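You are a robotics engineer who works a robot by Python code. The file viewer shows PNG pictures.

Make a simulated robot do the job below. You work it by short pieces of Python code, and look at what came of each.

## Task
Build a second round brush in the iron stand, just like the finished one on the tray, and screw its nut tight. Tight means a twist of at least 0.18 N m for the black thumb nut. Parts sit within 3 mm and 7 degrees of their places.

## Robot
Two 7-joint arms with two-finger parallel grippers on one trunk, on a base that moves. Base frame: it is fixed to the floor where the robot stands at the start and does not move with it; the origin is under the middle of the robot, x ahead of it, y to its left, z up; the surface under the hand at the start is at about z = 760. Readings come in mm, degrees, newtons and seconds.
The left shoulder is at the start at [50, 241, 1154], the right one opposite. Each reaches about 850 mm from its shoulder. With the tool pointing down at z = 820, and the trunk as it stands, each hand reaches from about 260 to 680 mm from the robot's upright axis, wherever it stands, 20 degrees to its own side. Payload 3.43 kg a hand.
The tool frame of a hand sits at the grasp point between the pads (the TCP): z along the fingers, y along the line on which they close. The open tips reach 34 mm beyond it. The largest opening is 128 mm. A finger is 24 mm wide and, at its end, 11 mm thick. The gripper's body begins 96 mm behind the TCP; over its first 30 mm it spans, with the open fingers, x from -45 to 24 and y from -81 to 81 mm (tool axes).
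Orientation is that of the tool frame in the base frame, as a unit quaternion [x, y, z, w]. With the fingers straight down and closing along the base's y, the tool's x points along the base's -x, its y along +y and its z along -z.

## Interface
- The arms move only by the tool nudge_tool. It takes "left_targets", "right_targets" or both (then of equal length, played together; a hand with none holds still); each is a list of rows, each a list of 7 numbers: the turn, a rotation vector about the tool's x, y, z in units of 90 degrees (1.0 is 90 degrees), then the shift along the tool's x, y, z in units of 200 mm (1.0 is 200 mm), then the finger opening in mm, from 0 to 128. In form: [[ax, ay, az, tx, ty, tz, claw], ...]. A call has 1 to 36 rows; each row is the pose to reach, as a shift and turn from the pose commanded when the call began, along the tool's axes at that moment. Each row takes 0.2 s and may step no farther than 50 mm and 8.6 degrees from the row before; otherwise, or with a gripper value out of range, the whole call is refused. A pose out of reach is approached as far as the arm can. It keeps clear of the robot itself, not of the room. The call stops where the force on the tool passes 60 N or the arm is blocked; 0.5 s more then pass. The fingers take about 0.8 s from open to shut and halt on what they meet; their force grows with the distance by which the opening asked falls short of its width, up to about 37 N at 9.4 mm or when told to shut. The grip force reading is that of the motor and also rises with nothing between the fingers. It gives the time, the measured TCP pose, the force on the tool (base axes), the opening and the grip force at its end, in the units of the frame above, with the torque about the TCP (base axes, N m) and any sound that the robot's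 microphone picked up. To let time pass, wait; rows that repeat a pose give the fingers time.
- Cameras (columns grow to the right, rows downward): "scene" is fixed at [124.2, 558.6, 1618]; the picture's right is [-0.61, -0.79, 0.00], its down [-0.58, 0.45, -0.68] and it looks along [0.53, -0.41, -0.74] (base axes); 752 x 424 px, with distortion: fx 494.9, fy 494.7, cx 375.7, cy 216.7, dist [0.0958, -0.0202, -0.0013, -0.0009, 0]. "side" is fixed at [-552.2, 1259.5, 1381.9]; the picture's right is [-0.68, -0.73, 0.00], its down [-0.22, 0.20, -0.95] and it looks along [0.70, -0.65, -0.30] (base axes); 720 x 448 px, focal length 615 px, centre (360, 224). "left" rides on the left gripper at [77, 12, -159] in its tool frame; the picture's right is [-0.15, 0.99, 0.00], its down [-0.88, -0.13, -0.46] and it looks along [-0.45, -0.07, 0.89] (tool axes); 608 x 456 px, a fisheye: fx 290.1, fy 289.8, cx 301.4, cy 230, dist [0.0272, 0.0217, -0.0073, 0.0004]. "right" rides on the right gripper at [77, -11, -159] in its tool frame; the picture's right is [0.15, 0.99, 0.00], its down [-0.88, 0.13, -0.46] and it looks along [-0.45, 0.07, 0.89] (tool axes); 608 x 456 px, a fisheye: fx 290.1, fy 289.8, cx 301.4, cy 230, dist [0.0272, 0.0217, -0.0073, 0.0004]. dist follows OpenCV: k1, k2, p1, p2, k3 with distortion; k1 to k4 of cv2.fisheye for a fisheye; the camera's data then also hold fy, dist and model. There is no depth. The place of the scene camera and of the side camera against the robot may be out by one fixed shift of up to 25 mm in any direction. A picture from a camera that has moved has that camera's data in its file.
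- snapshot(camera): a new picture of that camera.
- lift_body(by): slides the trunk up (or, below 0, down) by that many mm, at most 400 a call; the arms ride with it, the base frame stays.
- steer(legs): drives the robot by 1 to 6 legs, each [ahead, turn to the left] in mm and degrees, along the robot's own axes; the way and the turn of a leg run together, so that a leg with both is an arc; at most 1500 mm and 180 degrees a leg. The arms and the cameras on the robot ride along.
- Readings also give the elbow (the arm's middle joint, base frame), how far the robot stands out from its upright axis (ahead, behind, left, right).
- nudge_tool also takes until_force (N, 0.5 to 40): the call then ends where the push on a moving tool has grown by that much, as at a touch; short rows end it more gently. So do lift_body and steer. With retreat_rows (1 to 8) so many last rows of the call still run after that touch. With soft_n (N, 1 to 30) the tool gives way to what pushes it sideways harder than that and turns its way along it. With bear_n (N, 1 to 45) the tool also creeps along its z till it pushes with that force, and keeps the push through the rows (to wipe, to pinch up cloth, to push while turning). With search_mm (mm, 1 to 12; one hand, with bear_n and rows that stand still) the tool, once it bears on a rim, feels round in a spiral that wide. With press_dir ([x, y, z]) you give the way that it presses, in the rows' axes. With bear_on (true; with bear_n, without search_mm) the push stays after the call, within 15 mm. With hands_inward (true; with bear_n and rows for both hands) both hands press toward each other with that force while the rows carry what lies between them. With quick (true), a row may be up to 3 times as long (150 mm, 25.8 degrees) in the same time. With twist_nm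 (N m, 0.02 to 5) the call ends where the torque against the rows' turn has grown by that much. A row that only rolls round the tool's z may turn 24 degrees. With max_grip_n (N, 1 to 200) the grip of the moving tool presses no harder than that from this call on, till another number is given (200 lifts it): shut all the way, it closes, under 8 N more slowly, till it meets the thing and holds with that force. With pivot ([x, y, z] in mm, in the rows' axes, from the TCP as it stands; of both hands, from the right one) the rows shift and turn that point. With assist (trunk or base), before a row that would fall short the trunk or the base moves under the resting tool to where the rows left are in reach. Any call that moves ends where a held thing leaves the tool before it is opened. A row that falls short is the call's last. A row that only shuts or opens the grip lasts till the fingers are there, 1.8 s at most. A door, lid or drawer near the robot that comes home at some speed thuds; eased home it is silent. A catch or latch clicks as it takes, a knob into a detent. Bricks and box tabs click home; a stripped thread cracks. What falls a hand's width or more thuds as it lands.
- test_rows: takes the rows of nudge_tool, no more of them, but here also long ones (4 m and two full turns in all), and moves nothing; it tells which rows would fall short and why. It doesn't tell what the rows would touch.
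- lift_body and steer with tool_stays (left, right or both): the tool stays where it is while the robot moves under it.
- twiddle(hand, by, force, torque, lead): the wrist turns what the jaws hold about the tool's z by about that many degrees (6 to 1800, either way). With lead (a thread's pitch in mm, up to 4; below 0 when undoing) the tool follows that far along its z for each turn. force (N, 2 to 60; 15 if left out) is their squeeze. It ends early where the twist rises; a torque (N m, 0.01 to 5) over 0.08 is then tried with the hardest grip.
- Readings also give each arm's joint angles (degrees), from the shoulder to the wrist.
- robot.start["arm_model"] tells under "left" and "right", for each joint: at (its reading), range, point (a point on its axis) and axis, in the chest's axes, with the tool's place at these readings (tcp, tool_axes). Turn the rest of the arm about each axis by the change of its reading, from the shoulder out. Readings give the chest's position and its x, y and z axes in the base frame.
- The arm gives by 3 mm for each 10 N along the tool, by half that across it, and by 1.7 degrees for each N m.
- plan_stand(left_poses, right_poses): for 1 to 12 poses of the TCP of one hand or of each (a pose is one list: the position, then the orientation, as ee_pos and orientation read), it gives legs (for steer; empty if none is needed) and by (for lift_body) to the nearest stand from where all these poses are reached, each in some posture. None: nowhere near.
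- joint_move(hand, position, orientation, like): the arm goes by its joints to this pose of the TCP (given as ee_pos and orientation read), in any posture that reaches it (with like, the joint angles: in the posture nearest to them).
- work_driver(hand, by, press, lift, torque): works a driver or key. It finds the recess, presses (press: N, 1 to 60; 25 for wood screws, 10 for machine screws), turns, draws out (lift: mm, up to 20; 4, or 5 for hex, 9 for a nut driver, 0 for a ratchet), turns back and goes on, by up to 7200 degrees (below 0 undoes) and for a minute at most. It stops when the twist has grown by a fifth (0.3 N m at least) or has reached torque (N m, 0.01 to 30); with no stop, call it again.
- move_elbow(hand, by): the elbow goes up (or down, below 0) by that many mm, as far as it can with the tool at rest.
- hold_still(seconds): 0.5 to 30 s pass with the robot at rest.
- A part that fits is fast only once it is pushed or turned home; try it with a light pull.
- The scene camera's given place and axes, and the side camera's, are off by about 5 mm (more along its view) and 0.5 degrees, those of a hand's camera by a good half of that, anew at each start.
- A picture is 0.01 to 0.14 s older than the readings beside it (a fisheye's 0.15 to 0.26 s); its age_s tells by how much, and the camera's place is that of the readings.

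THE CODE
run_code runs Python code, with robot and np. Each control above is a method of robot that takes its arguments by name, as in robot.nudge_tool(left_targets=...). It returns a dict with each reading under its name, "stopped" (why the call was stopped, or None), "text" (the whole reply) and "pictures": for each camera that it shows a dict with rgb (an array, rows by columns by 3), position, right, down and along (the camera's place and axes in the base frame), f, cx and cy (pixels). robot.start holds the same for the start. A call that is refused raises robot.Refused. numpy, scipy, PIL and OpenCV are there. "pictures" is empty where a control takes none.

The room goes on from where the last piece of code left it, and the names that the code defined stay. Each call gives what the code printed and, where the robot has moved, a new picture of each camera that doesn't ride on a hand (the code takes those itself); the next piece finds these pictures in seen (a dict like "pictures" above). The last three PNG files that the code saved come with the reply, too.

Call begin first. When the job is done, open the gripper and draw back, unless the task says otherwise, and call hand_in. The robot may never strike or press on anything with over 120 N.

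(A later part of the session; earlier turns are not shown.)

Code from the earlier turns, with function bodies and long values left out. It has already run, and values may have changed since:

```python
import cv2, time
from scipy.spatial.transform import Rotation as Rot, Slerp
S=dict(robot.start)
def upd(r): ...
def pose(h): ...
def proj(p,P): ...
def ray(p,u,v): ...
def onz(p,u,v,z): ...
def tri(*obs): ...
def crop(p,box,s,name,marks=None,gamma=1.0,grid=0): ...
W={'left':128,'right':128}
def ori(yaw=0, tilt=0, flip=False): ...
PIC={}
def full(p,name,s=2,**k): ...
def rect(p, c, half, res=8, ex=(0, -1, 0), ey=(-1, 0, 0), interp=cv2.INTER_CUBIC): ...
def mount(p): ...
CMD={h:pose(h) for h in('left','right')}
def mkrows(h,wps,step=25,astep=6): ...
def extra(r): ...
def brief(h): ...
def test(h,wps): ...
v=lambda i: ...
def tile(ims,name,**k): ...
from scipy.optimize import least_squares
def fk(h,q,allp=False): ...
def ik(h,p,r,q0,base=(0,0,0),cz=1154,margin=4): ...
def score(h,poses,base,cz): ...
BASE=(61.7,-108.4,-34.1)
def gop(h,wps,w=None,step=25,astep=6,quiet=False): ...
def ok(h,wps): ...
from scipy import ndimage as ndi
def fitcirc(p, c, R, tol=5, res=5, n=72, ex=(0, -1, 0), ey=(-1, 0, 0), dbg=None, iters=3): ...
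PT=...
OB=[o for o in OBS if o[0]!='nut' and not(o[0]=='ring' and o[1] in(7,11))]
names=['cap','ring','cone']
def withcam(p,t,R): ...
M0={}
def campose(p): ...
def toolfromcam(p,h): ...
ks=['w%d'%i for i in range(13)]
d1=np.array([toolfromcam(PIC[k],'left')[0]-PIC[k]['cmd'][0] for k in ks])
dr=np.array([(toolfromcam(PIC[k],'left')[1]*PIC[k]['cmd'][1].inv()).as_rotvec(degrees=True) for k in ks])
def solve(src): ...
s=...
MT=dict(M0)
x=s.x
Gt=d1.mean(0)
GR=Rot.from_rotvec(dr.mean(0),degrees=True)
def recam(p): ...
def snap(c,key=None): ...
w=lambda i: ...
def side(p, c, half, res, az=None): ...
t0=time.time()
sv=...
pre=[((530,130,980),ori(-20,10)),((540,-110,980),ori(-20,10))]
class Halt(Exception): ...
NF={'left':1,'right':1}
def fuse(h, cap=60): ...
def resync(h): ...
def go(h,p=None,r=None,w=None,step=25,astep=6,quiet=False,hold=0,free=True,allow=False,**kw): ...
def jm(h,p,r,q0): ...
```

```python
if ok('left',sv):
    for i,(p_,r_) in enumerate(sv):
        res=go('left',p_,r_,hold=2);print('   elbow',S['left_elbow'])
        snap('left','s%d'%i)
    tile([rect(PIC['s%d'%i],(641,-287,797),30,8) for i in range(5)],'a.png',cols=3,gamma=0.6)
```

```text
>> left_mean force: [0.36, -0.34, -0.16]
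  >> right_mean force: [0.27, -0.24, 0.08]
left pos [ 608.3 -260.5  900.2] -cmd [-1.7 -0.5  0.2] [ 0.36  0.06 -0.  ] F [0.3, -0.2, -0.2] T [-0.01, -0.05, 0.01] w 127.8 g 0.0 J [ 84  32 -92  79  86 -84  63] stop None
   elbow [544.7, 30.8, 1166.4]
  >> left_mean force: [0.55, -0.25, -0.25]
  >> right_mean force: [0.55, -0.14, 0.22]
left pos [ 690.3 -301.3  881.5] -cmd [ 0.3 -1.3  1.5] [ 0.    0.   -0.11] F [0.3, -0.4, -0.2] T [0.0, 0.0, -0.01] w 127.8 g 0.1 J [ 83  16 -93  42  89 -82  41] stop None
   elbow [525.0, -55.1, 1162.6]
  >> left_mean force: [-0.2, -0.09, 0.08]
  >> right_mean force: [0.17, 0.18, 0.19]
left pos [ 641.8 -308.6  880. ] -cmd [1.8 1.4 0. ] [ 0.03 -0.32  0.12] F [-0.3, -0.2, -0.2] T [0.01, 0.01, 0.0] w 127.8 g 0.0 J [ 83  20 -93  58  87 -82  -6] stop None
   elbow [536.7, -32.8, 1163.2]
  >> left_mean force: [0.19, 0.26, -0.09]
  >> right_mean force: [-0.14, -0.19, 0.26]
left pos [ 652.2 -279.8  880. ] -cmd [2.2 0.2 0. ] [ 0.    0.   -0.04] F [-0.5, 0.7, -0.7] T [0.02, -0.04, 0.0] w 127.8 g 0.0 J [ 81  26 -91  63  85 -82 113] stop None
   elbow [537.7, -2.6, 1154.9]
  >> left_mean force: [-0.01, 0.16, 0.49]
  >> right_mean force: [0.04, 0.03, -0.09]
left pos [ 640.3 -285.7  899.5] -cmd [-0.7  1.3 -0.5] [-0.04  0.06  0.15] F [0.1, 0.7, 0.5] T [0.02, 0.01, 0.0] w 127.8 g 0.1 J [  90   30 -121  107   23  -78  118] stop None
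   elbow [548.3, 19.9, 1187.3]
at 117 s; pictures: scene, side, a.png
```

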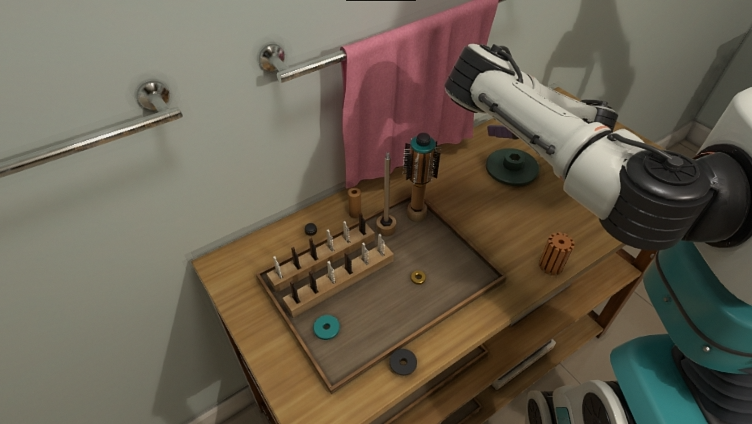

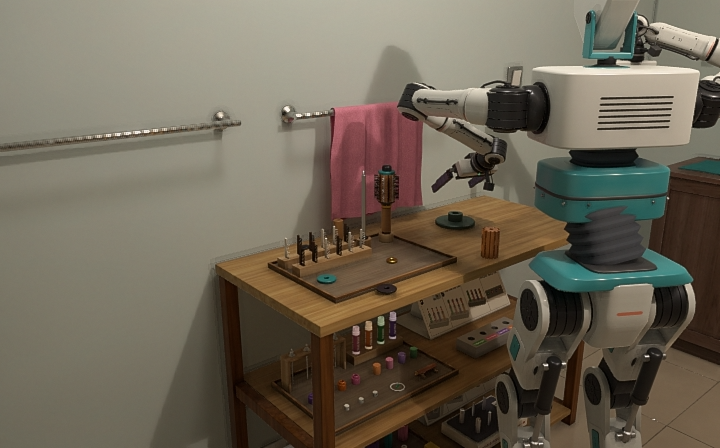

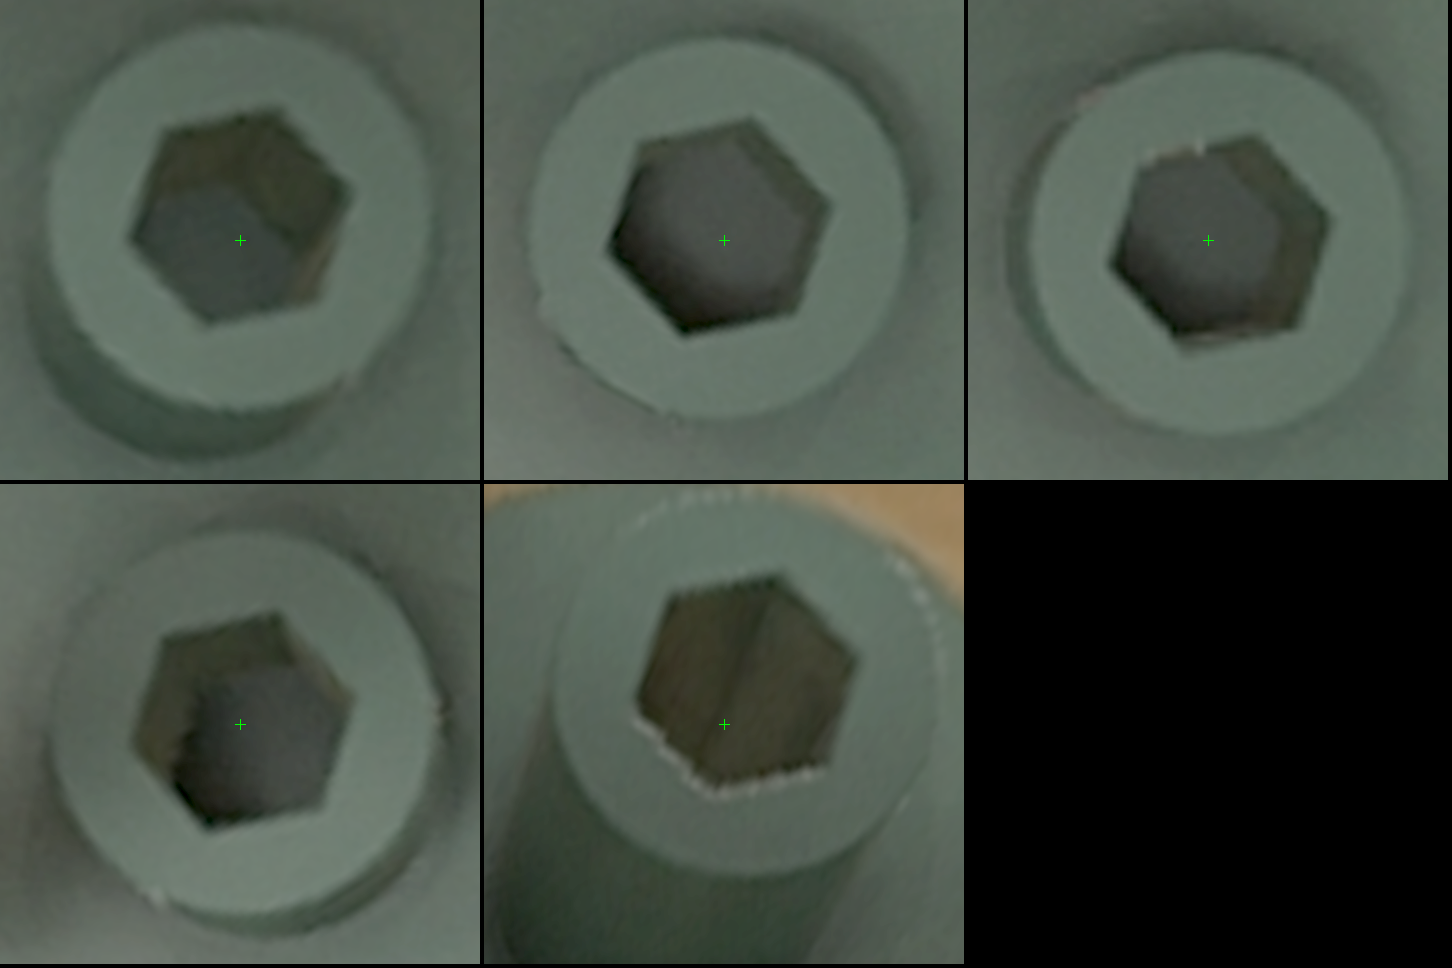

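```python
def extra(r):
    keys=set(robot.start.keys())
    for l in r['text'].split('\n'):
        if l.split(':')[0] not in keys and l.strip() and 'joints allow' not in l and 'mean force' not in l: print('  >>',l)
def fithex(p,c,AF,ang,tol=4,res=8,dbg=None,sign=1):
    # hex hole on horizontal plane; ang = azimuth of a vertex
    c=np.array(c,float);half=AF*0.6+tol+4
    im=rect(p,c,half,res);f=ndi.gaussian_filter(im.astype(np.float32).mean(2),res*0.3);m=(im.shape[0]-1)/2
    x=np.array([0,0,AF/2,ang],float);t=tol
    for it in range(4):
        pts=[];kk=[]
        for k in range(6):
            a=np.radians(x[3]+30+60*k);n=np.array([np.cos(a),np.sin(a)]);tg=np.array([-n[1],n[0]])
            for s_ in np.linspace(-0.38,0.38,7)*x[2]:
                rr=np.arange(x[2]-t,x[2]+t,0.05);P=x[:2]+np.outer(rr,n)+s_*tg
                pr=ndi.map_coordinates(f,[m-P[:,0]*res,m-P[:,1]*res],order=1)
                g=sign*ndi.gaussian_filter1d(pr,4,order=1);pts.append(P[g.argmax()]);kk.append(k)
        pts=np.array(pts);kk=np.array(kk)
        def rs(x):
            a=np.radians(x[3]+30+60*kk);return (pts[:,0]-x[0])*np.cos(a)+(pts[:,1]-x[1])*np.sin(a)-x[2]
        s=least_squares(rs,x,loss='cauchy',f_scale=0.3);x=s.x;t=max(1.2,t/2)
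    if dbg is not None:
        im=im.copy()
        for a in pts: cv2.circle(im,(int(round(m-a[1]*res)),int(round(m-a[0]*res))),1,(255,0,0),-1)
        dbg.append(im)
    return c+[x[0],x[1],0],2*x[2],x[3],np.median(abs(s.fun))
OS=[]
for i in range(5):
    p=PIC['s%d'%i];o=fithex(p,(642,-287.5,799.5),24,-19);print(o);OS.append((p,proj(p,o[0])[0]))
def res(x):
    out=[]
    def cam(p):
        t,R=p['cmd'];return withcam(p,t+R.apply(M0['left'][0]+x[:3]),R*Rot.from_rotvec(x[3:6],degrees=True)*M0['left'][1])
    for n,i,uv in OB:
        j=names.index(n);out+=list(proj(cam(PIC['w%d'%i]),x[6+3*j:9+3*j])[0]-uv)
    for p,uv in OS: out+=list(proj(cam(p),x[15:18])[0]-uv)
    return np.r_[out,x[:3]/3*0.5,x[3:6]/0.3*0.5]
s=least_squares(res,np.r_[np.zeros(6),np.ravel([PT[n][0] for n in names]),641,-287,799])
print(np.sqrt(np.mean(s.fun[:-6]**2)),s.x[:6],s.x[6:].reshape(-1,3),s.fun[-16:-6])
print(np.sqrt(np.diag(np.linalg.inv(s.jac.T@s.jac)))*0.5)
```

```text
(array([ 642.82, -286.29,  799.5 ]), np.float64(25.05825868841333), np.float64(-17.803315567551603), np.float64(0.10443928320783602))
(array([ 642.2, -286.1,  799.5]), np.float64(24.92450230452662), np.float64(-17.897698845331515), np.float64(0.060498793426962294))
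(array([ 640.46, -288.04,  799.5 ]), np.float64(24.837308970180246), np.float64(-17.034505500920808), np.float64(0.09848695052712042))
(array([ 640.65, -287.68,  799.5 ]), np.float64(25.048597708680028), np.float64(-17.230891774519165), np.float64(0.09593807846059121))
(array([ 643.2 , -288.37,  799.5 ]), np.float64(24.5801984219963), np.float64(-17.66124868477378), np.float64(0.10306200697349244))
0.5189303740046908 [ 0.87 -0.12  3.4   0.08  0.01  0.5 ] [[ 551.51  336.72  775.55]
 [ 529.05  125.24  775.82]
 [ 409.4   267.49  771.67]
 [ 641.1  -287.17  801.02]] [-1.35 -0.41 -1.71 -0.3   1.08 -0.58  0.49  1.21  0.54 -0.21]
[0.65 0.55 0.66 0.1  0.11 0.11 0.26 0.31 0.75 0.34 0.44 0.76 0.45 0.31 1.2  0.28 0.25 0.57]
at 117 s; pictures: none, as the robot has not moved
```

```python
x=s.x
MT['left']=(M0['left'][0]+x[:3],Rot.from_rotvec(x[3:6],degrees=True)*M0['left'][1])
for k,p in PIC.items():
    if k[0] in'ws':recam(p)
ST=np.array([641.1,-287.2,800.5]);STA=-17.6
wp=[((600,-220,980),ori(-10,10)),((570,-60,1000),ori(-3.3,0)),((570,93,1000),ori(-3.3,0))]
if ok('left',wp+[((600,93,1050),ori(-3.3,0)),((674,93,1050),ori(-3.3,0)),((674,93,935),ori(-3.3,0))]):
    gop('left',wp,w=60);snap('left','p0')
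    go('left',(600,93,1055));go('left',(674,93,1055),hold=2);snap('left','p1');print(S['left_elbow'])
    go('left',(700,93,1055),hold=2);snap('left','p2')
    tile([crop(PIC[k],(150,60,450,330),2.5,None,grid=20) for k in('p0','p1','p2')],'a.png',cols=2,cross=False)
```

```text
left pos [569.9  93.5 996.9] -cmd [-0.1  0.5 -3.1] [-0.01 -0.23 -0.14] F [0.7, 0.8, -0.5] T [0.0, 0.02, 0.0] w 59.7 g 0.1 J [108  99 -99 122  92 -99  54] stop None
left pos [ 600.2   94.  1053.2] -cmd [ 0.2  1.  -1.8] [-0.   -0.1  -0.13] F [-0.4, -0.3, -0.1] T [0.0, 0.03, 0.01] w 59.7 g 0.1 J [ 111   93  -93  113   96 -107   52] stop None
left pos [ 671.8   93.1 1055.2] -cmd [-2.2  0.1  0.2] [-0.11  0.02 -0.01] F [-0.6, 0.5, 0.1] T [0.0, 0.01, 0.0] w 59.7 g 0.1 J [ 109   84  -95   95   93 -104   42] stop None
[456.8, 284.2, 1216.4]
left pos [ 700.1   93.6 1054.2] -cmd [ 0.1  0.6 -0.8] [-0.11 -0.09 -0.01] F [-0.1, 0.2, 0.1] T [0.01, -0.03, 0.05] w 59.7 g 0.1 J [ 108   80  -95   88   92 -103   38] stop None
at 125 s; pictures: scene, side, a.png
```

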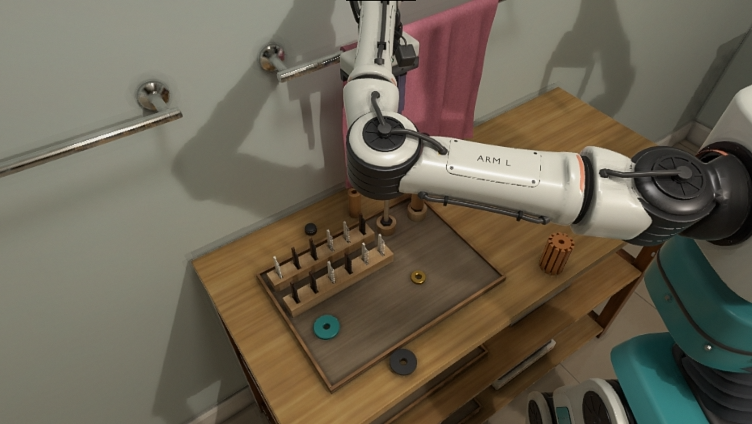

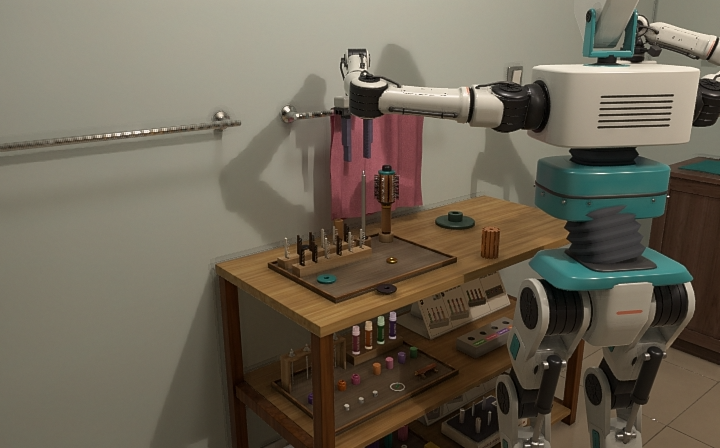

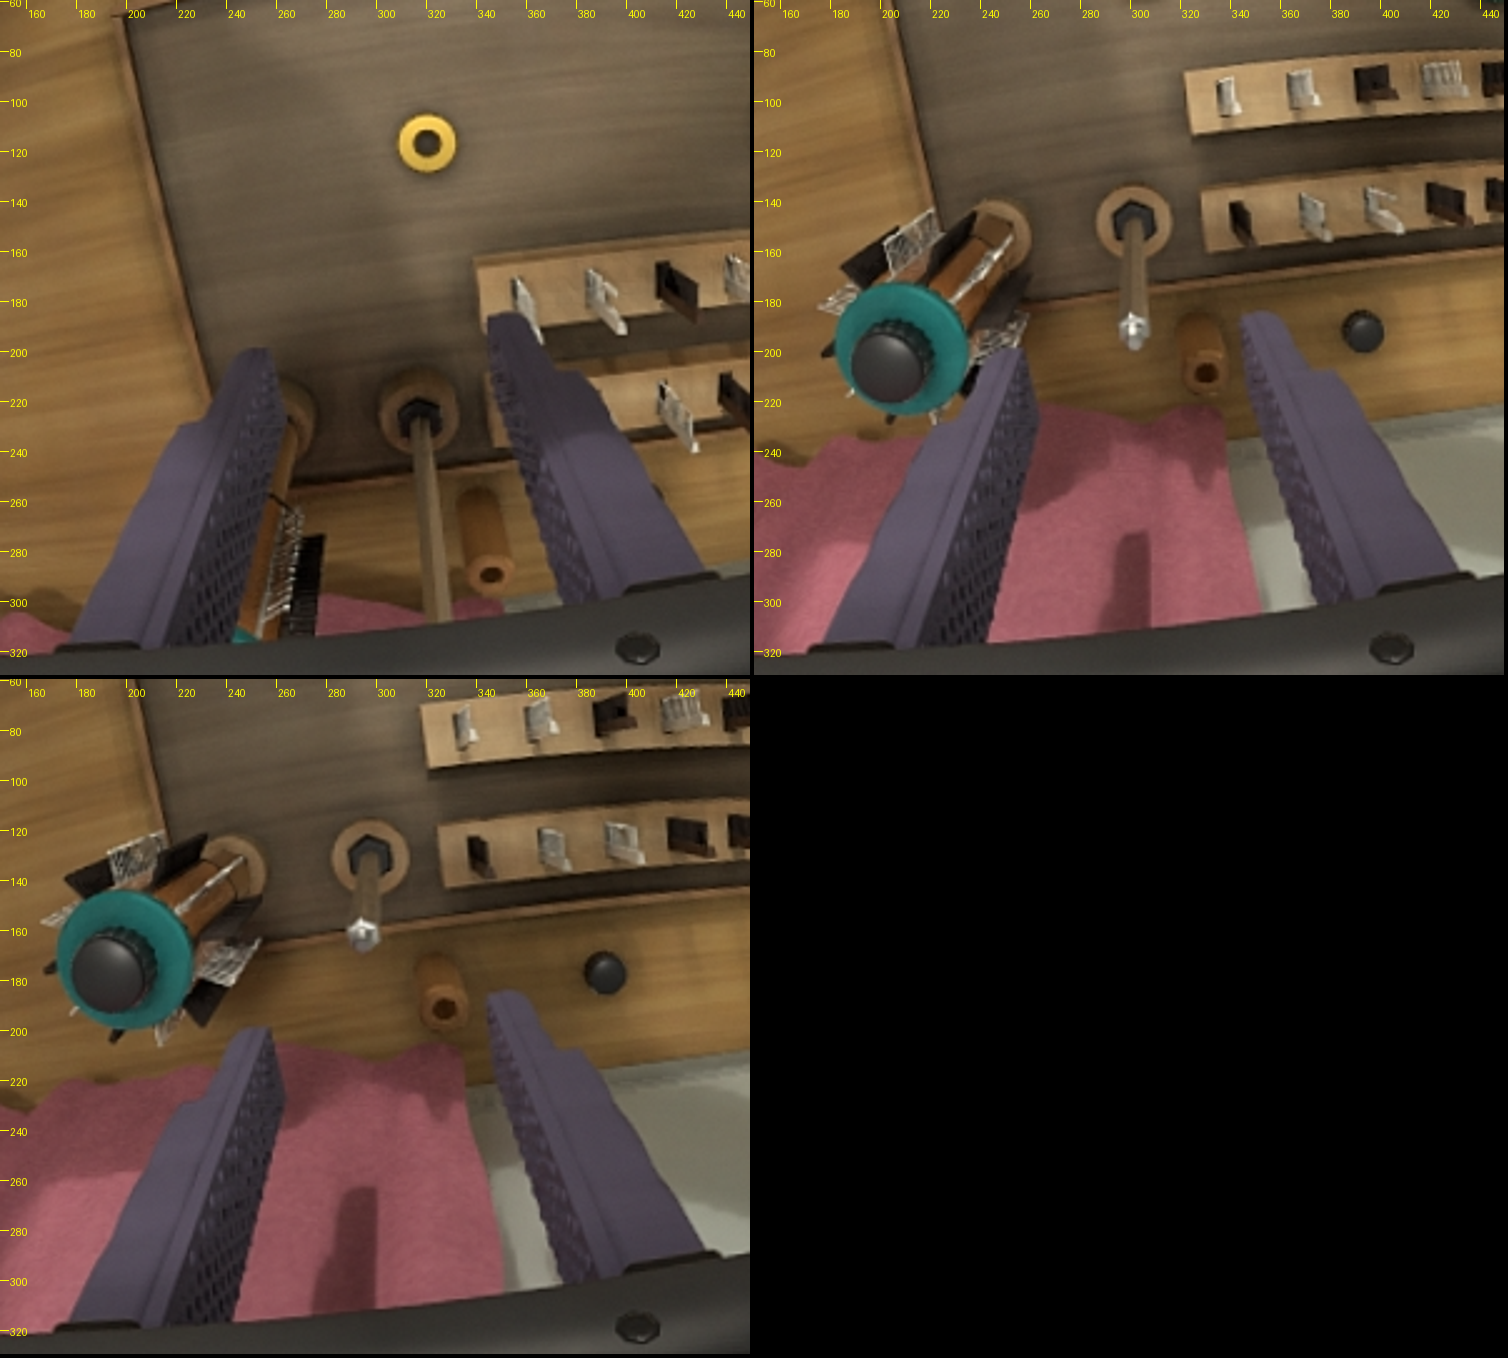

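```python
p1,p2,p0=PIC['p1'],PIC['p2'],PIC['p0']
print(onz(p1,301.7,196.5,996),onz(p2,294.7,164.5,996),onz(p1,301.5,191,983),onz(p2,294.8,161.5,983))
for p in(p0,p1,p2,w(3),w(9),w(10)): print(fitcirc(p,(673,93.5,790),21.5,tol=4))
print('handle',tri((p0,346,289),(p1,330.5,209),(p2,327,191),(w(3),65,578-334),(w(4),644-612,388-334),(w(9),548,1085-1002),(w(12),297,1618-1336)))
go('left',(674.5,93,1050),w=28,hold=3)
go('left',(674.5,93,1000),step=10)
p=snap('left','p3');crop(p,(220,100,400,330),4,'a.png',grid=20,marks=proj(p,[(674.5,93,z) for z in(790,850,900,950,996)]))
```

```text
[675.17  91.81 996.  ] [674.67  92.17 996.  ] [675.09  91.66 983.  ] [675.4   91.79 983.  ]
(array([676.49,  91.86, 790.  ]), np.float64(22.182347856342503), np.float64(0.21246641290854562))
(array([677.17,  91.09, 790.  ]), np.float64(21.867226726939982), np.float64(0.14702693701163483))
(array([676.66,  91.24, 790.  ]), np.float64(21.87034047378024), np.float64(0.1998813188492523))
(array([672.95,  92.63, 790.  ]), np.float64(17.85782024902945), np.float64(0.6424369590983474))
(array([674.08,  91.59, 790.  ]), np.float64(19.85884764389104), np.float64(0.6911482370488784))
(array([673.94,  91.02, 790.  ]), np.float64(21.92619221351201), np.float64(0.10098339623160157))
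handle (array([760.7 , 114.79, 831.6 ]), [array([-0.6, -0.3]), array([-0.2, -1. ]), array([0., 0.]), array([-0.7, -0.7]), array([-0.7,  1.1]), array([-1.6, -1.6]), array([-0.1,  1.3])])
left pos [ 674.7   92.6 1050.7] -cmd [ 0.2 -0.4  0.7] [-0.11 -0.09 -0.01] F [0.5, 0.0, -0.3] T [0.02, -0.02, -0.03] w 27.8 g 0.2 J [ 108   84  -94   95   93 -103   42] stop None
left pos [674.5  93.3 999.7] -cmd [ 0.   0.3 -0.3] [-0.1  -0.09 -0.01] F [0.3, -0.4, 0.5] T [0.01, -0.03, 0.0] w 27.8 g 0.0 J [102  85 -97  96  92 -95  42] stop None
at 128 s; pictures: scene, side, a.png
```

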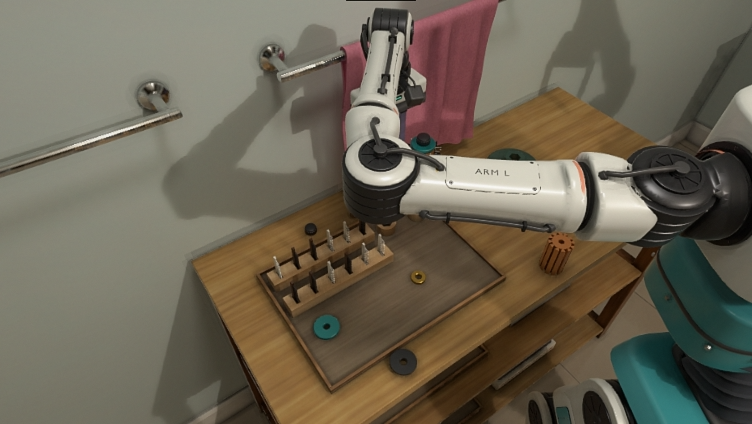

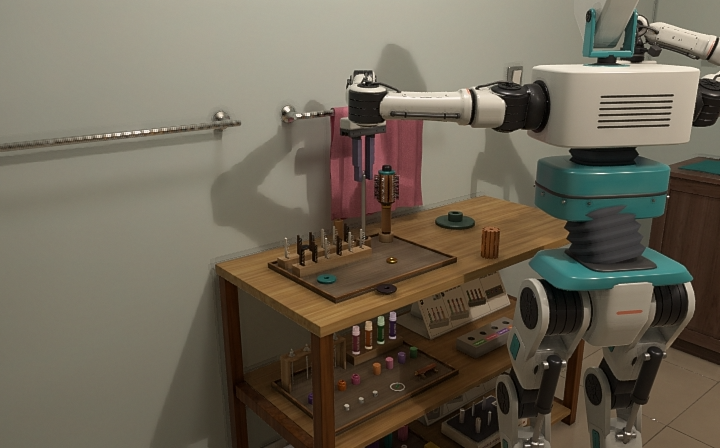

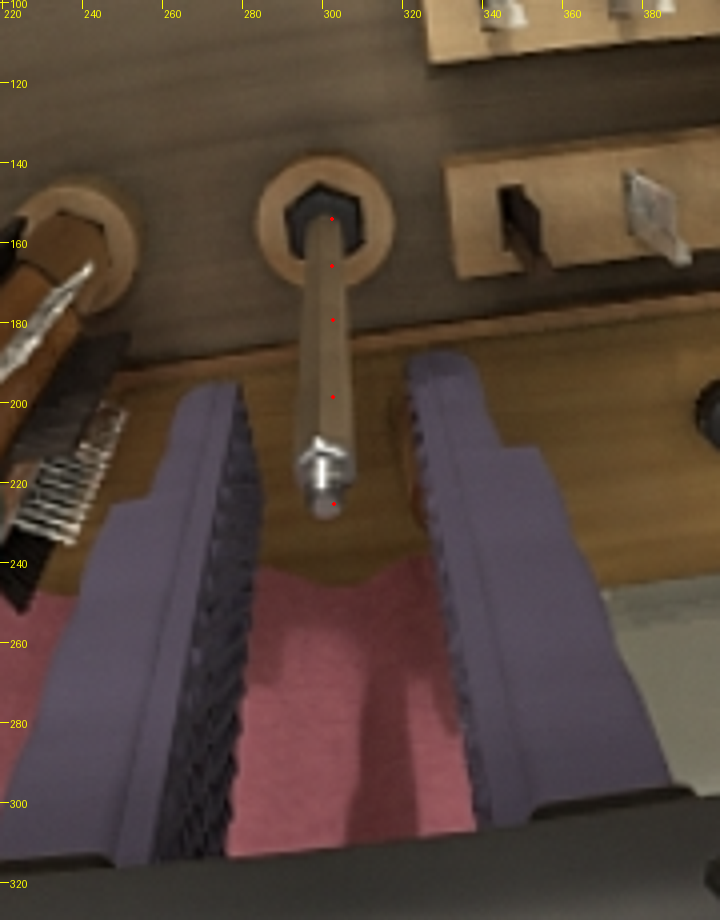

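```python
def F(h,n=3):
    rows=[[0,0,0,0,0,0,W[h]]]*n
    r=upd(robot.nudge_tool(**{h+'_targets':rows}))
    return np.array(r.get(h+'_mean force',r[h+'_force']))
def grip(h,w=0,n=None,rows=1):
    W[h]=w;kw={} if n is None else {'max_grip_n':n}
    r=upd(robot.nudge_tool(**{h+'_targets':[[0,0,0,0,0,0,w]]*rows},**kw));extra(r);brief(h);return r
go('left',(675.2,91.7,950),step=10)
f0=F('left');print(f0)
grip('left',0);print(F('left'))
snap('left','p4')
go('left',(675.2,91.7,960),step=3,free=False);print(F('left'))
go('left',(675.2,91.7,1000),step=8);print(F('left'))
p=snap('left','p5')
tile([crop(PIC[k],(240,110,370,300),5,None,grid=20) for k in('p4','p5')],'a.png',cross=False)
```

```text
left pos [674.3  92.7 951. ] -cmd [-0.9  1.   1. ] [ 0.02 -0.09 -0.01] F [-0.2, 0.2, -0.3] T [-0.02, 0.03, 0.03] w 27.8 g 0.1 J [  96   85 -100   97   90  -87   42] stop None
[-0.07 -0.04  0.24]
left pos [674.4  92.7 950.8] -cmd [-0.76  0.96  0.76] [-0.1  -0.08 -0.01] F [0.2, 1.3, 0.3] T [-0.01, 0.02, 0.02] w 9.5 g 36.9 J [  96   85 -100   97   90  -86   42] stop None
[ 0.08 -0.15 -0.09]
left pos [675.4  91.7 958.9] -cmd [ 0.2  0.  -1.1] [-0.1  -0.08 -0.01] F [-0.5, 0.3, -0.8] T [-0.01, 0.03, -0.03] w 9.5 g 37.4 J [ 97  85 -99  97  90 -88  42] stop None
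[-0.04 -0.13 -0.65]
left pos [675.   91.8 999.3] -cmd [-0.2  0.1 -0.7] [-0.1  -0.08 -0.01] F [0.5, 1.0, -0.8] T [0.04, -0.01, -0.01] w 9.5 g 37.1 J [100  85 -95  96  91 -95  42] stop None
[-0.19 -0.17 -0.83]
at 136 s; pictures: scene, side, a.png
```

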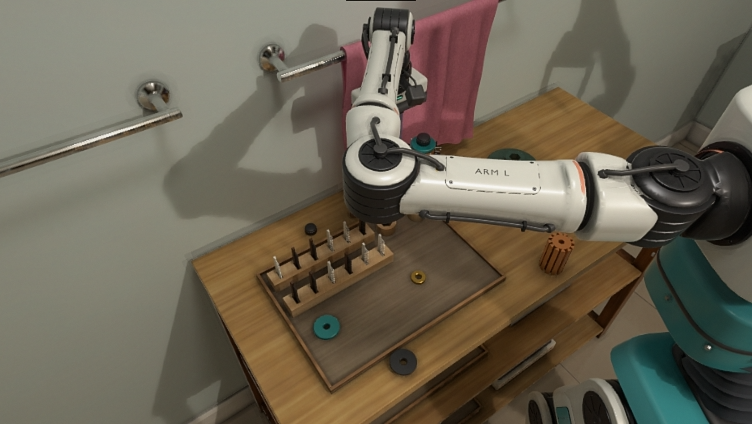

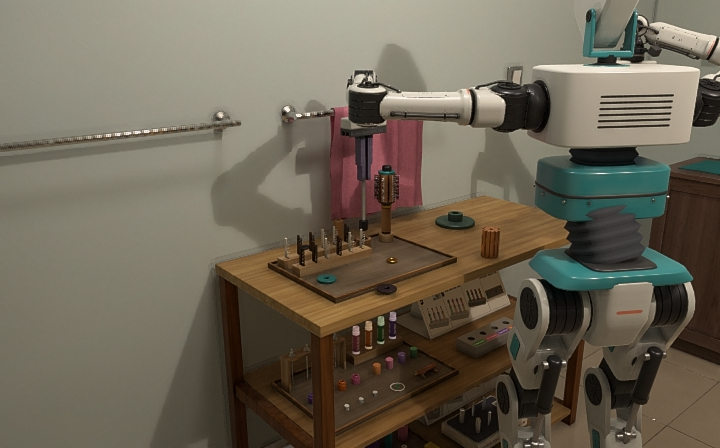

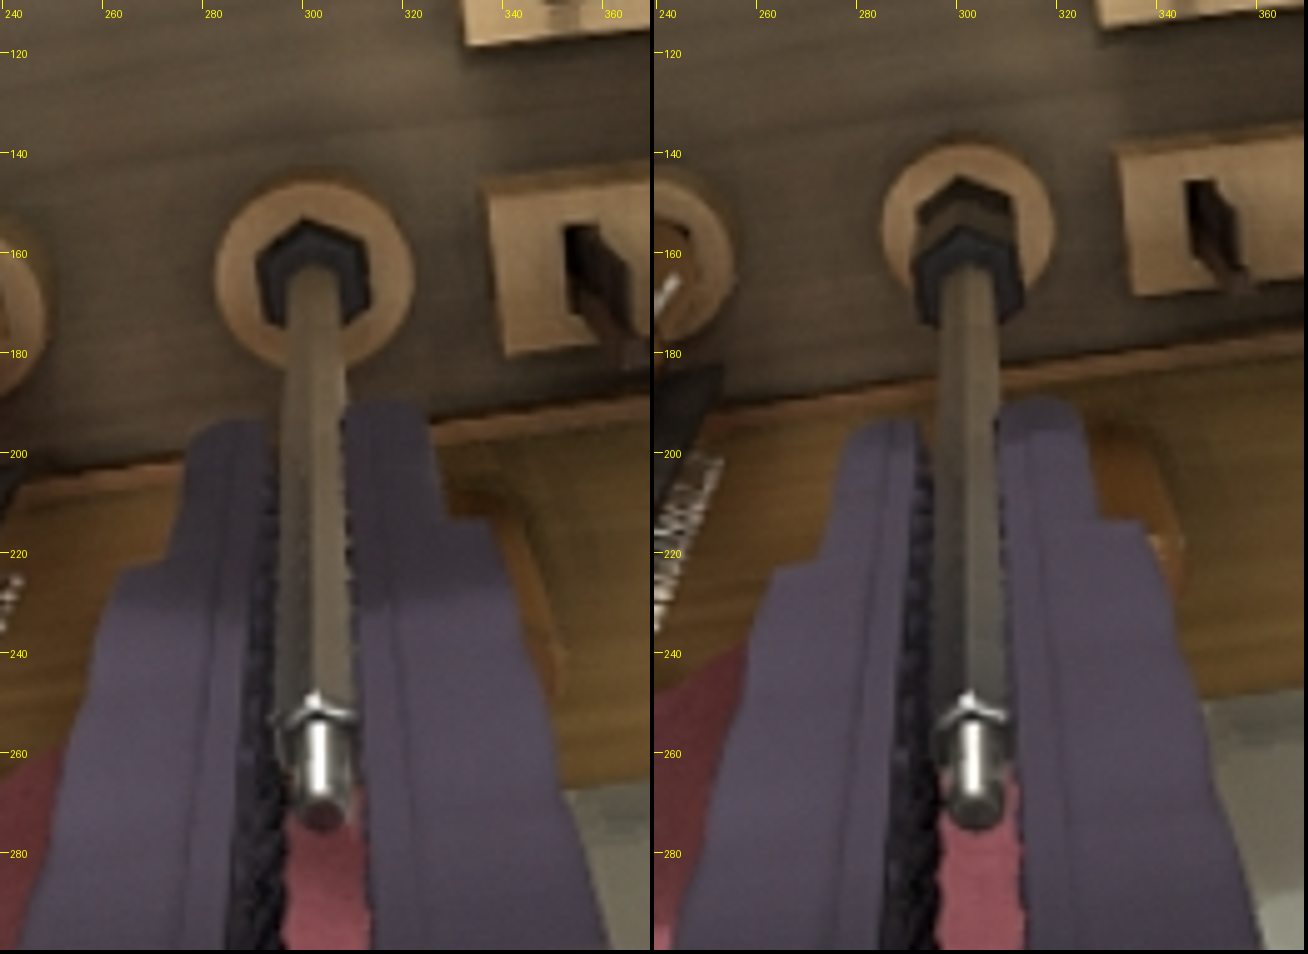

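```python
print(fitcirc(PIC['p4'],(675.5,91.5,790),21.8,tol=3),fitcirc(PIC['p5'],(675.5,91.5,790),21.8,tol=3))
wp=[((570,91,1000),ori(-3.3,0)),((570,-110,1000),ori(STA,0)),((ST[0],ST[1],1000),ori(STA,0))]
if ok('left',wp):
    gop('left',wp,step=20)
    go('left',(ST[0],ST[1],990),hold=2)
    p=snap('left','p6');print(F('left'))
    tile([rect(p,ST,30,10),rect(PIC['p4'],(675.2,91.7,790),30,10)],'a.png',gamma=0.6)
    print(fitcirc(p,ST,24,tol=3))
```

```text
(array([677.01,  91.06, 790.  ]), np.float64(21.96201784407736), np.float64(0.1149192764686724)) (array([676.71,  91.07, 790.  ]), np.float64(21.915465488073963), np.float64(0.18750572432015922))
left pos [ 640.8 -286.7  997.8] -cmd [-0.3  0.5 -2.2] [-0.    0.    0.11] F [-0.5, 0.2, 0.0] T [-0.02, -0.01, -0.01] w 9.5 g 36.3 J [ 96  26 -94  66  95 -90  57] stop None
left pos [ 640.2 -287.4  989.9] -cmd [-0.9 -0.2 -0.1] [-0.   0.   0.1] F [-0.3, 1.1, -1.4] T [-0.01, 0.02, 0.03] w 9.5 g 36.6 J [ 96  26 -96  67  96 -89  57] stop None
[ 0.17  0.28 -0.89]
(array([ 640.6 , -287.61,  800.5 ]), np.float64(22.956957858358667), np.float64(0.33834090244447523))
at 144 s; pictures: scene, side, a.png
```

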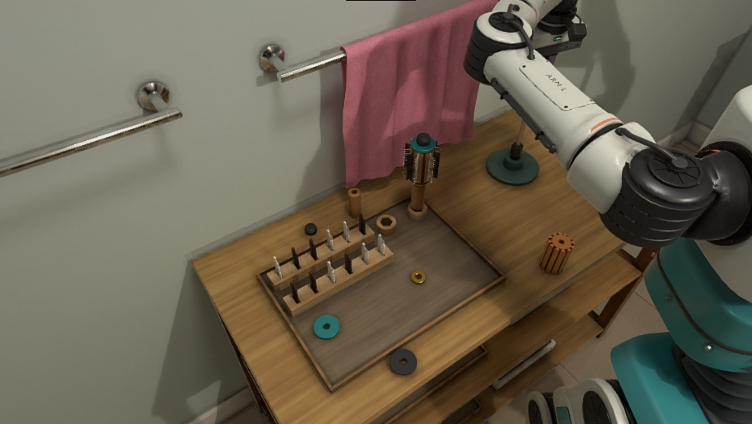

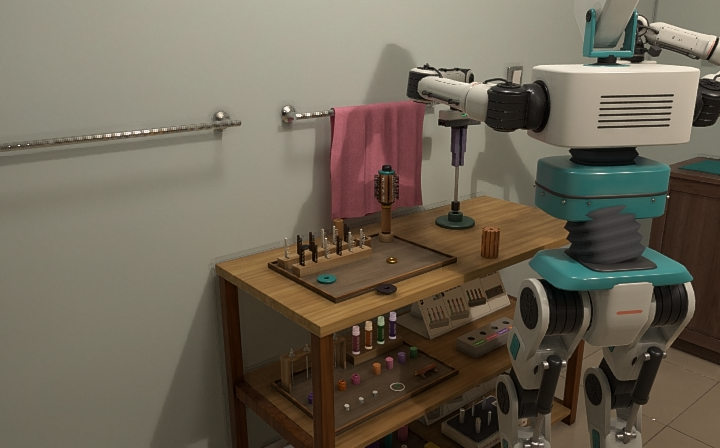

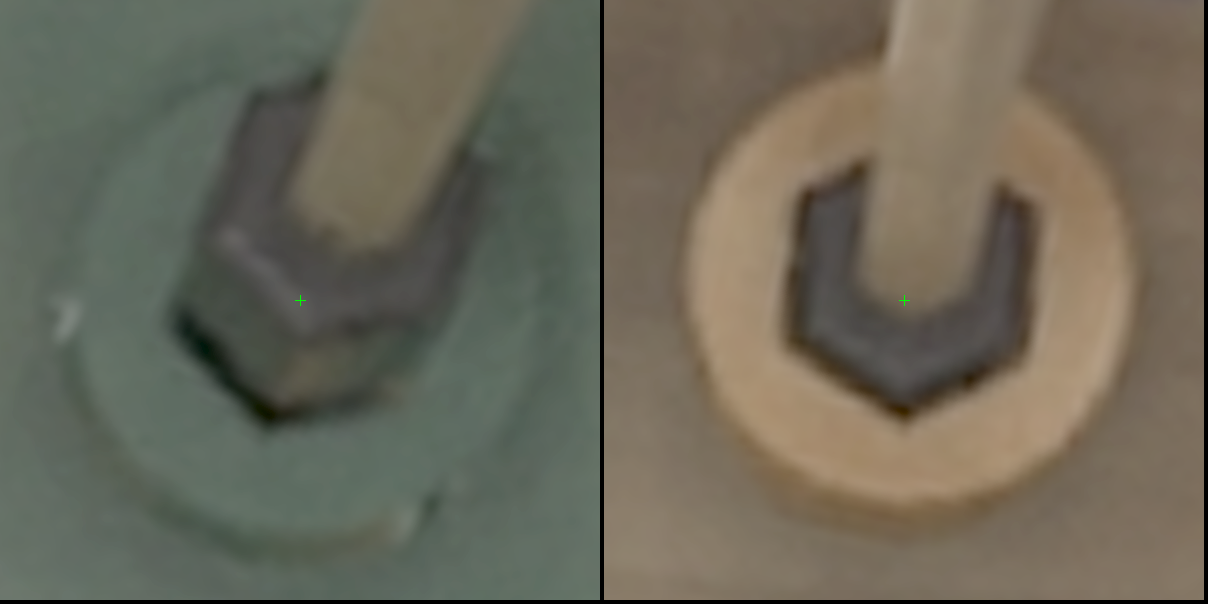

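```python
def stepF(h,d=(0,0,0),dr=None,n=2):
    p0,r0=CMD[h];r1=r0 if dr is None else Rot.from_rotvec(dr,degrees=True)*r0
    rows,poses=mkrows(h,[(p0+np.array(d,float),r1,W[h])]*(1+n),25,6)
    r=upd(robot.nudge_tool(**{h+'_targets':rows}));extra(r);CMD[h]=poses[-1]
    if r['stopped'] or 'out of reach' in r['text']: resync(h);raise Halt(str(r['stopped']))
    return np.array(r[h+'_force'])
def descend(h,z1,step=1.0,fmax=3.0,f0=None,lat=4,verbose=True):
    if f0 is None:f0=F(h)
    log=[]
    while CMD[h][0][2]>z1+1e-6:
        f=stepF(h,(0,0,-min(step,CMD[h][0][2]-z1)),n=1)-f0
        if f[2]>fmax*0.6 or np.hypot(*f[:2])>lat*0.7: f=F(h)-f0
        log.append((CMD[h][0][2],*f))
        if f[2]>fmax or np.hypot(*f[:2])>lat: break
    if verbose: print(np.round(np.array(log),1).tolist()[-14:])
    return f
t0=time.time()
f0=F('left',4)
f=descend('left',975,1.0,3,f0);print(f,time.time()-t0)
p=snap('left','p7');tile([rect(p,ST,30,10)],'a.png',gamma=0.6)
```

```text
[[988.0, 0.8, 1.1, 0.4], [987.0, 0.9, -1.0, 0.2], [986.0, 0.5, 0.5, -1.0], [985.0, -0.5, -0.0, 0.2], [984.0, -0.4, -0.7, 0.5], [983.0, -0.3, 0.2, 0.4], [982.0, 0.0, 0.3, -0.4], [981.0, 0.5, -0.9, 0.2], [980.0, 0.6, 0.7, 0.3], [979.0, 1.1, 0.3, -0.1], [978.0, -0.5, 0.0, 1.8], [977.0, -0.8, 0.8, 2.2], [976.0, 0.1, 1.0, -0.7], [975.0, -0.2, 0.5, 0.1]]
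[-0.19  0.47  0.14] 10.431216955184937
at 154 s; pictures: scene, side, a.png
```

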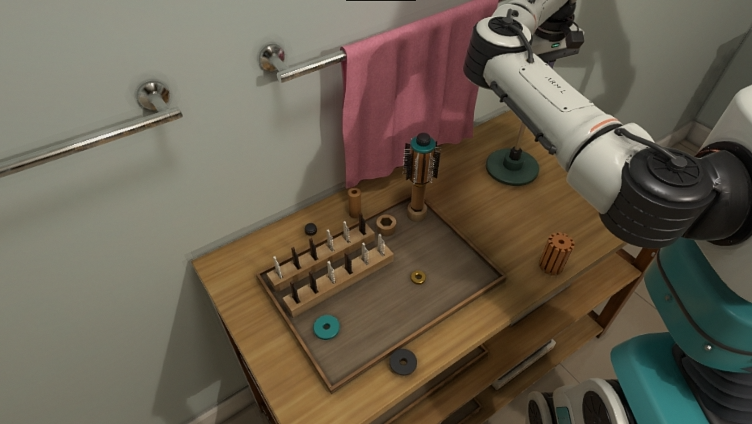

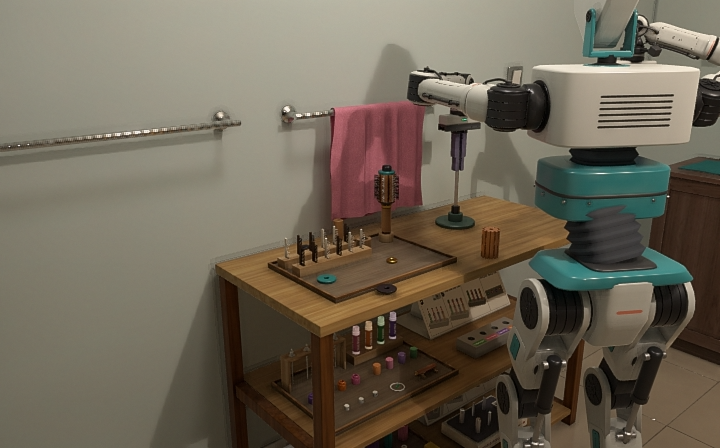

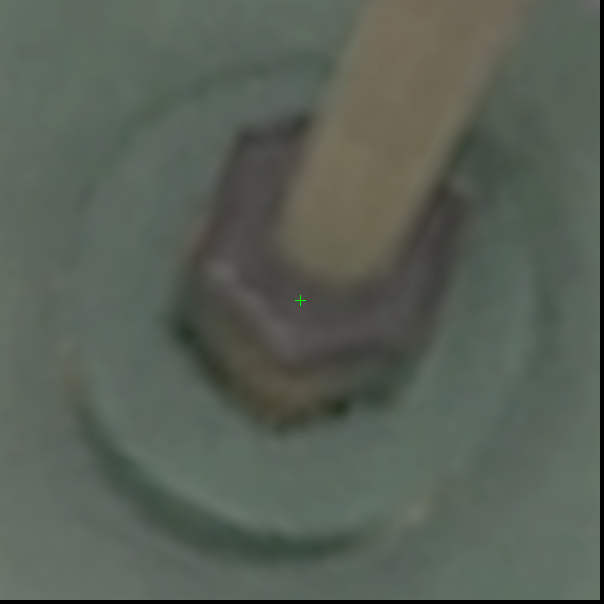

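```python
f=descend('left',950,1.0,4,f0);print(f,CMD['left'][0])
p=snap('left','p7');tile([rect(p,ST,30,10)],'a.png',gamma=0.6);brief('left')
```

```text
[[968.0, 0.4, 0.2, 0.5], [967.0, -0.1, 0.5, 0.1], [966.0, -1.0, 0.4, 0.3], [965.0, -0.1, -0.3, -0.1], [964.0, 1.1, 0.6, 0.2], [963.0, -0.7, 0.3, -1.0], [962.0, -0.2, -0.5, 0.4], [961.0, 0.0, -0.2, 0.1], [960.0, -0.6, 1.0, 0.4], [959.0, -0.4, 0.9, 0.2], [958.0, 0.5, 1.1, -0.2], [957.0, -0.8, 0.2, 0.3], [956.0, -1.3, 0.5, 2.2], [955.0, -0.5, -0.1, 4.2]]
[-0.47 -0.1   4.17] [ 641.1 -287.2  955. ]
left pos [ 641.4 -287.3  957.1] -cmd [ 0.3 -0.1  2.1] [-0.11  0.02  0.1 ] F [-0.3, 1.1, 3.2] T [0.03, 0.1, 0.0] w 9.5 g 37.0 J [ 92  26 -96  66  94 -86  57] stop None
at 166 s; pictures: scene, side, a.png
```

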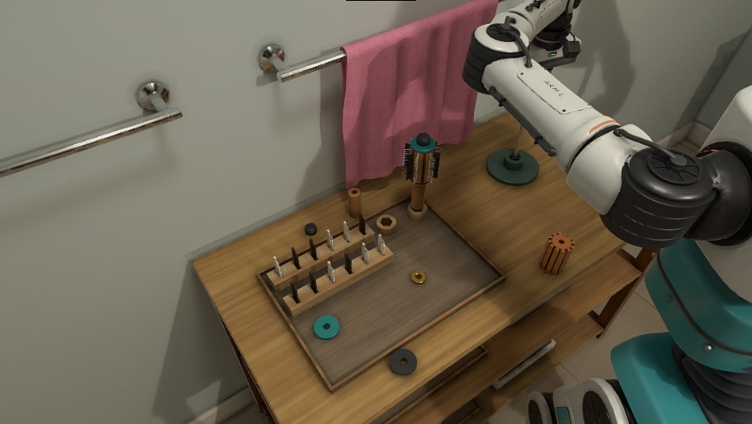

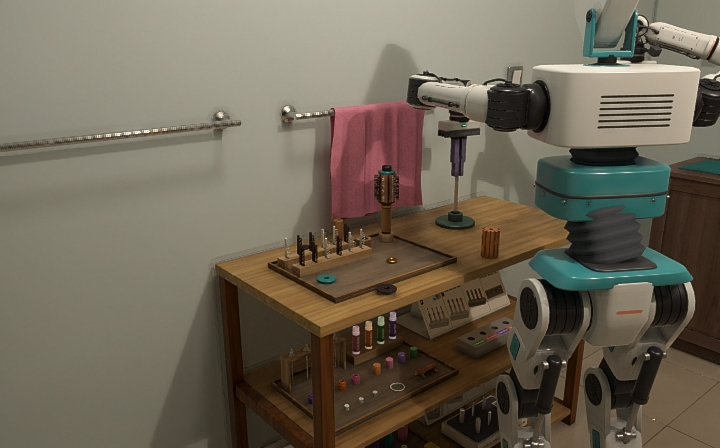

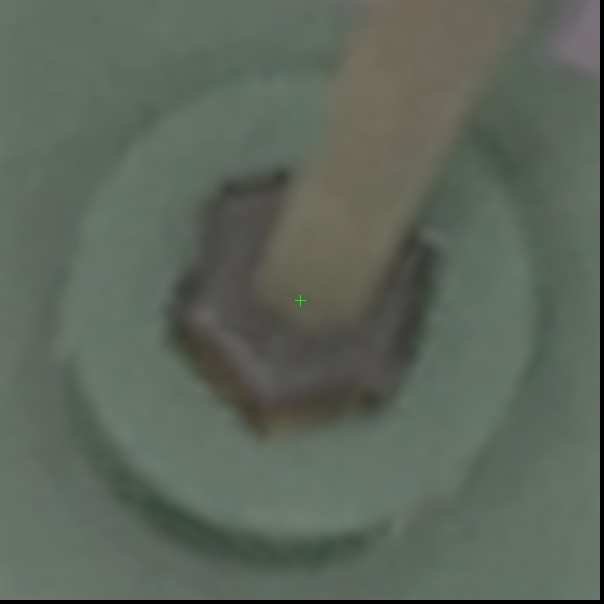

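```python
stepF('left',(0,0,1.3))
grip('left',30)
snap('left','q0')
go('left',(ST[0],ST[1],1055),step=15,hold=2)
snap('left','q1')
tile([crop(PIC[k],(240,110,370,300),5,None,grid=20,marks=proj(PIC[k],[(ST[0],ST[1],z) for z in(803,900,989,1002.7)])) for k in('q0','q1')],'a.png',cross=False)
for k in('w3','w4','w9','p2'):print(onz(PIC[k],*proj(PIC[k],(760.7,114.8,831.6))[0],831.6))
tile([side(PIC[k],(760.7,114.8,810),(60,60),4) for k in('w3','w5','w9','w11','w6','w12')],'b.png')
```

```text
left pos [ 641.5 -287.2  957.1] -cmd [0.4 0.  0.8] [-0.13 -0.1   0.1 ] F [0.3, 0.5, 0.3] T [-0.02, 0.0, -0.02] w 30.4 g 0.1 J [ 92  26 -96  67  94 -86  58] stop None
left pos [ 642.5 -288.4 1054.6] -cmd [ 1.4 -1.2 -0.4] [-0.11  0.02  0.1 ] F [0.6, 0.8, -0.3] T [0.02, 0.01, 0.02] w 30.4 g 0.1 J [102  24 -94  63  99 -96  56] stop None
[760.7 114.8 831.6]
[760.7 114.8 831.6]
[760.7 114.8 831.6]
[760.7 114.8 831.6]
at 169 s; pictures: scene, side, a.png, b.png
```

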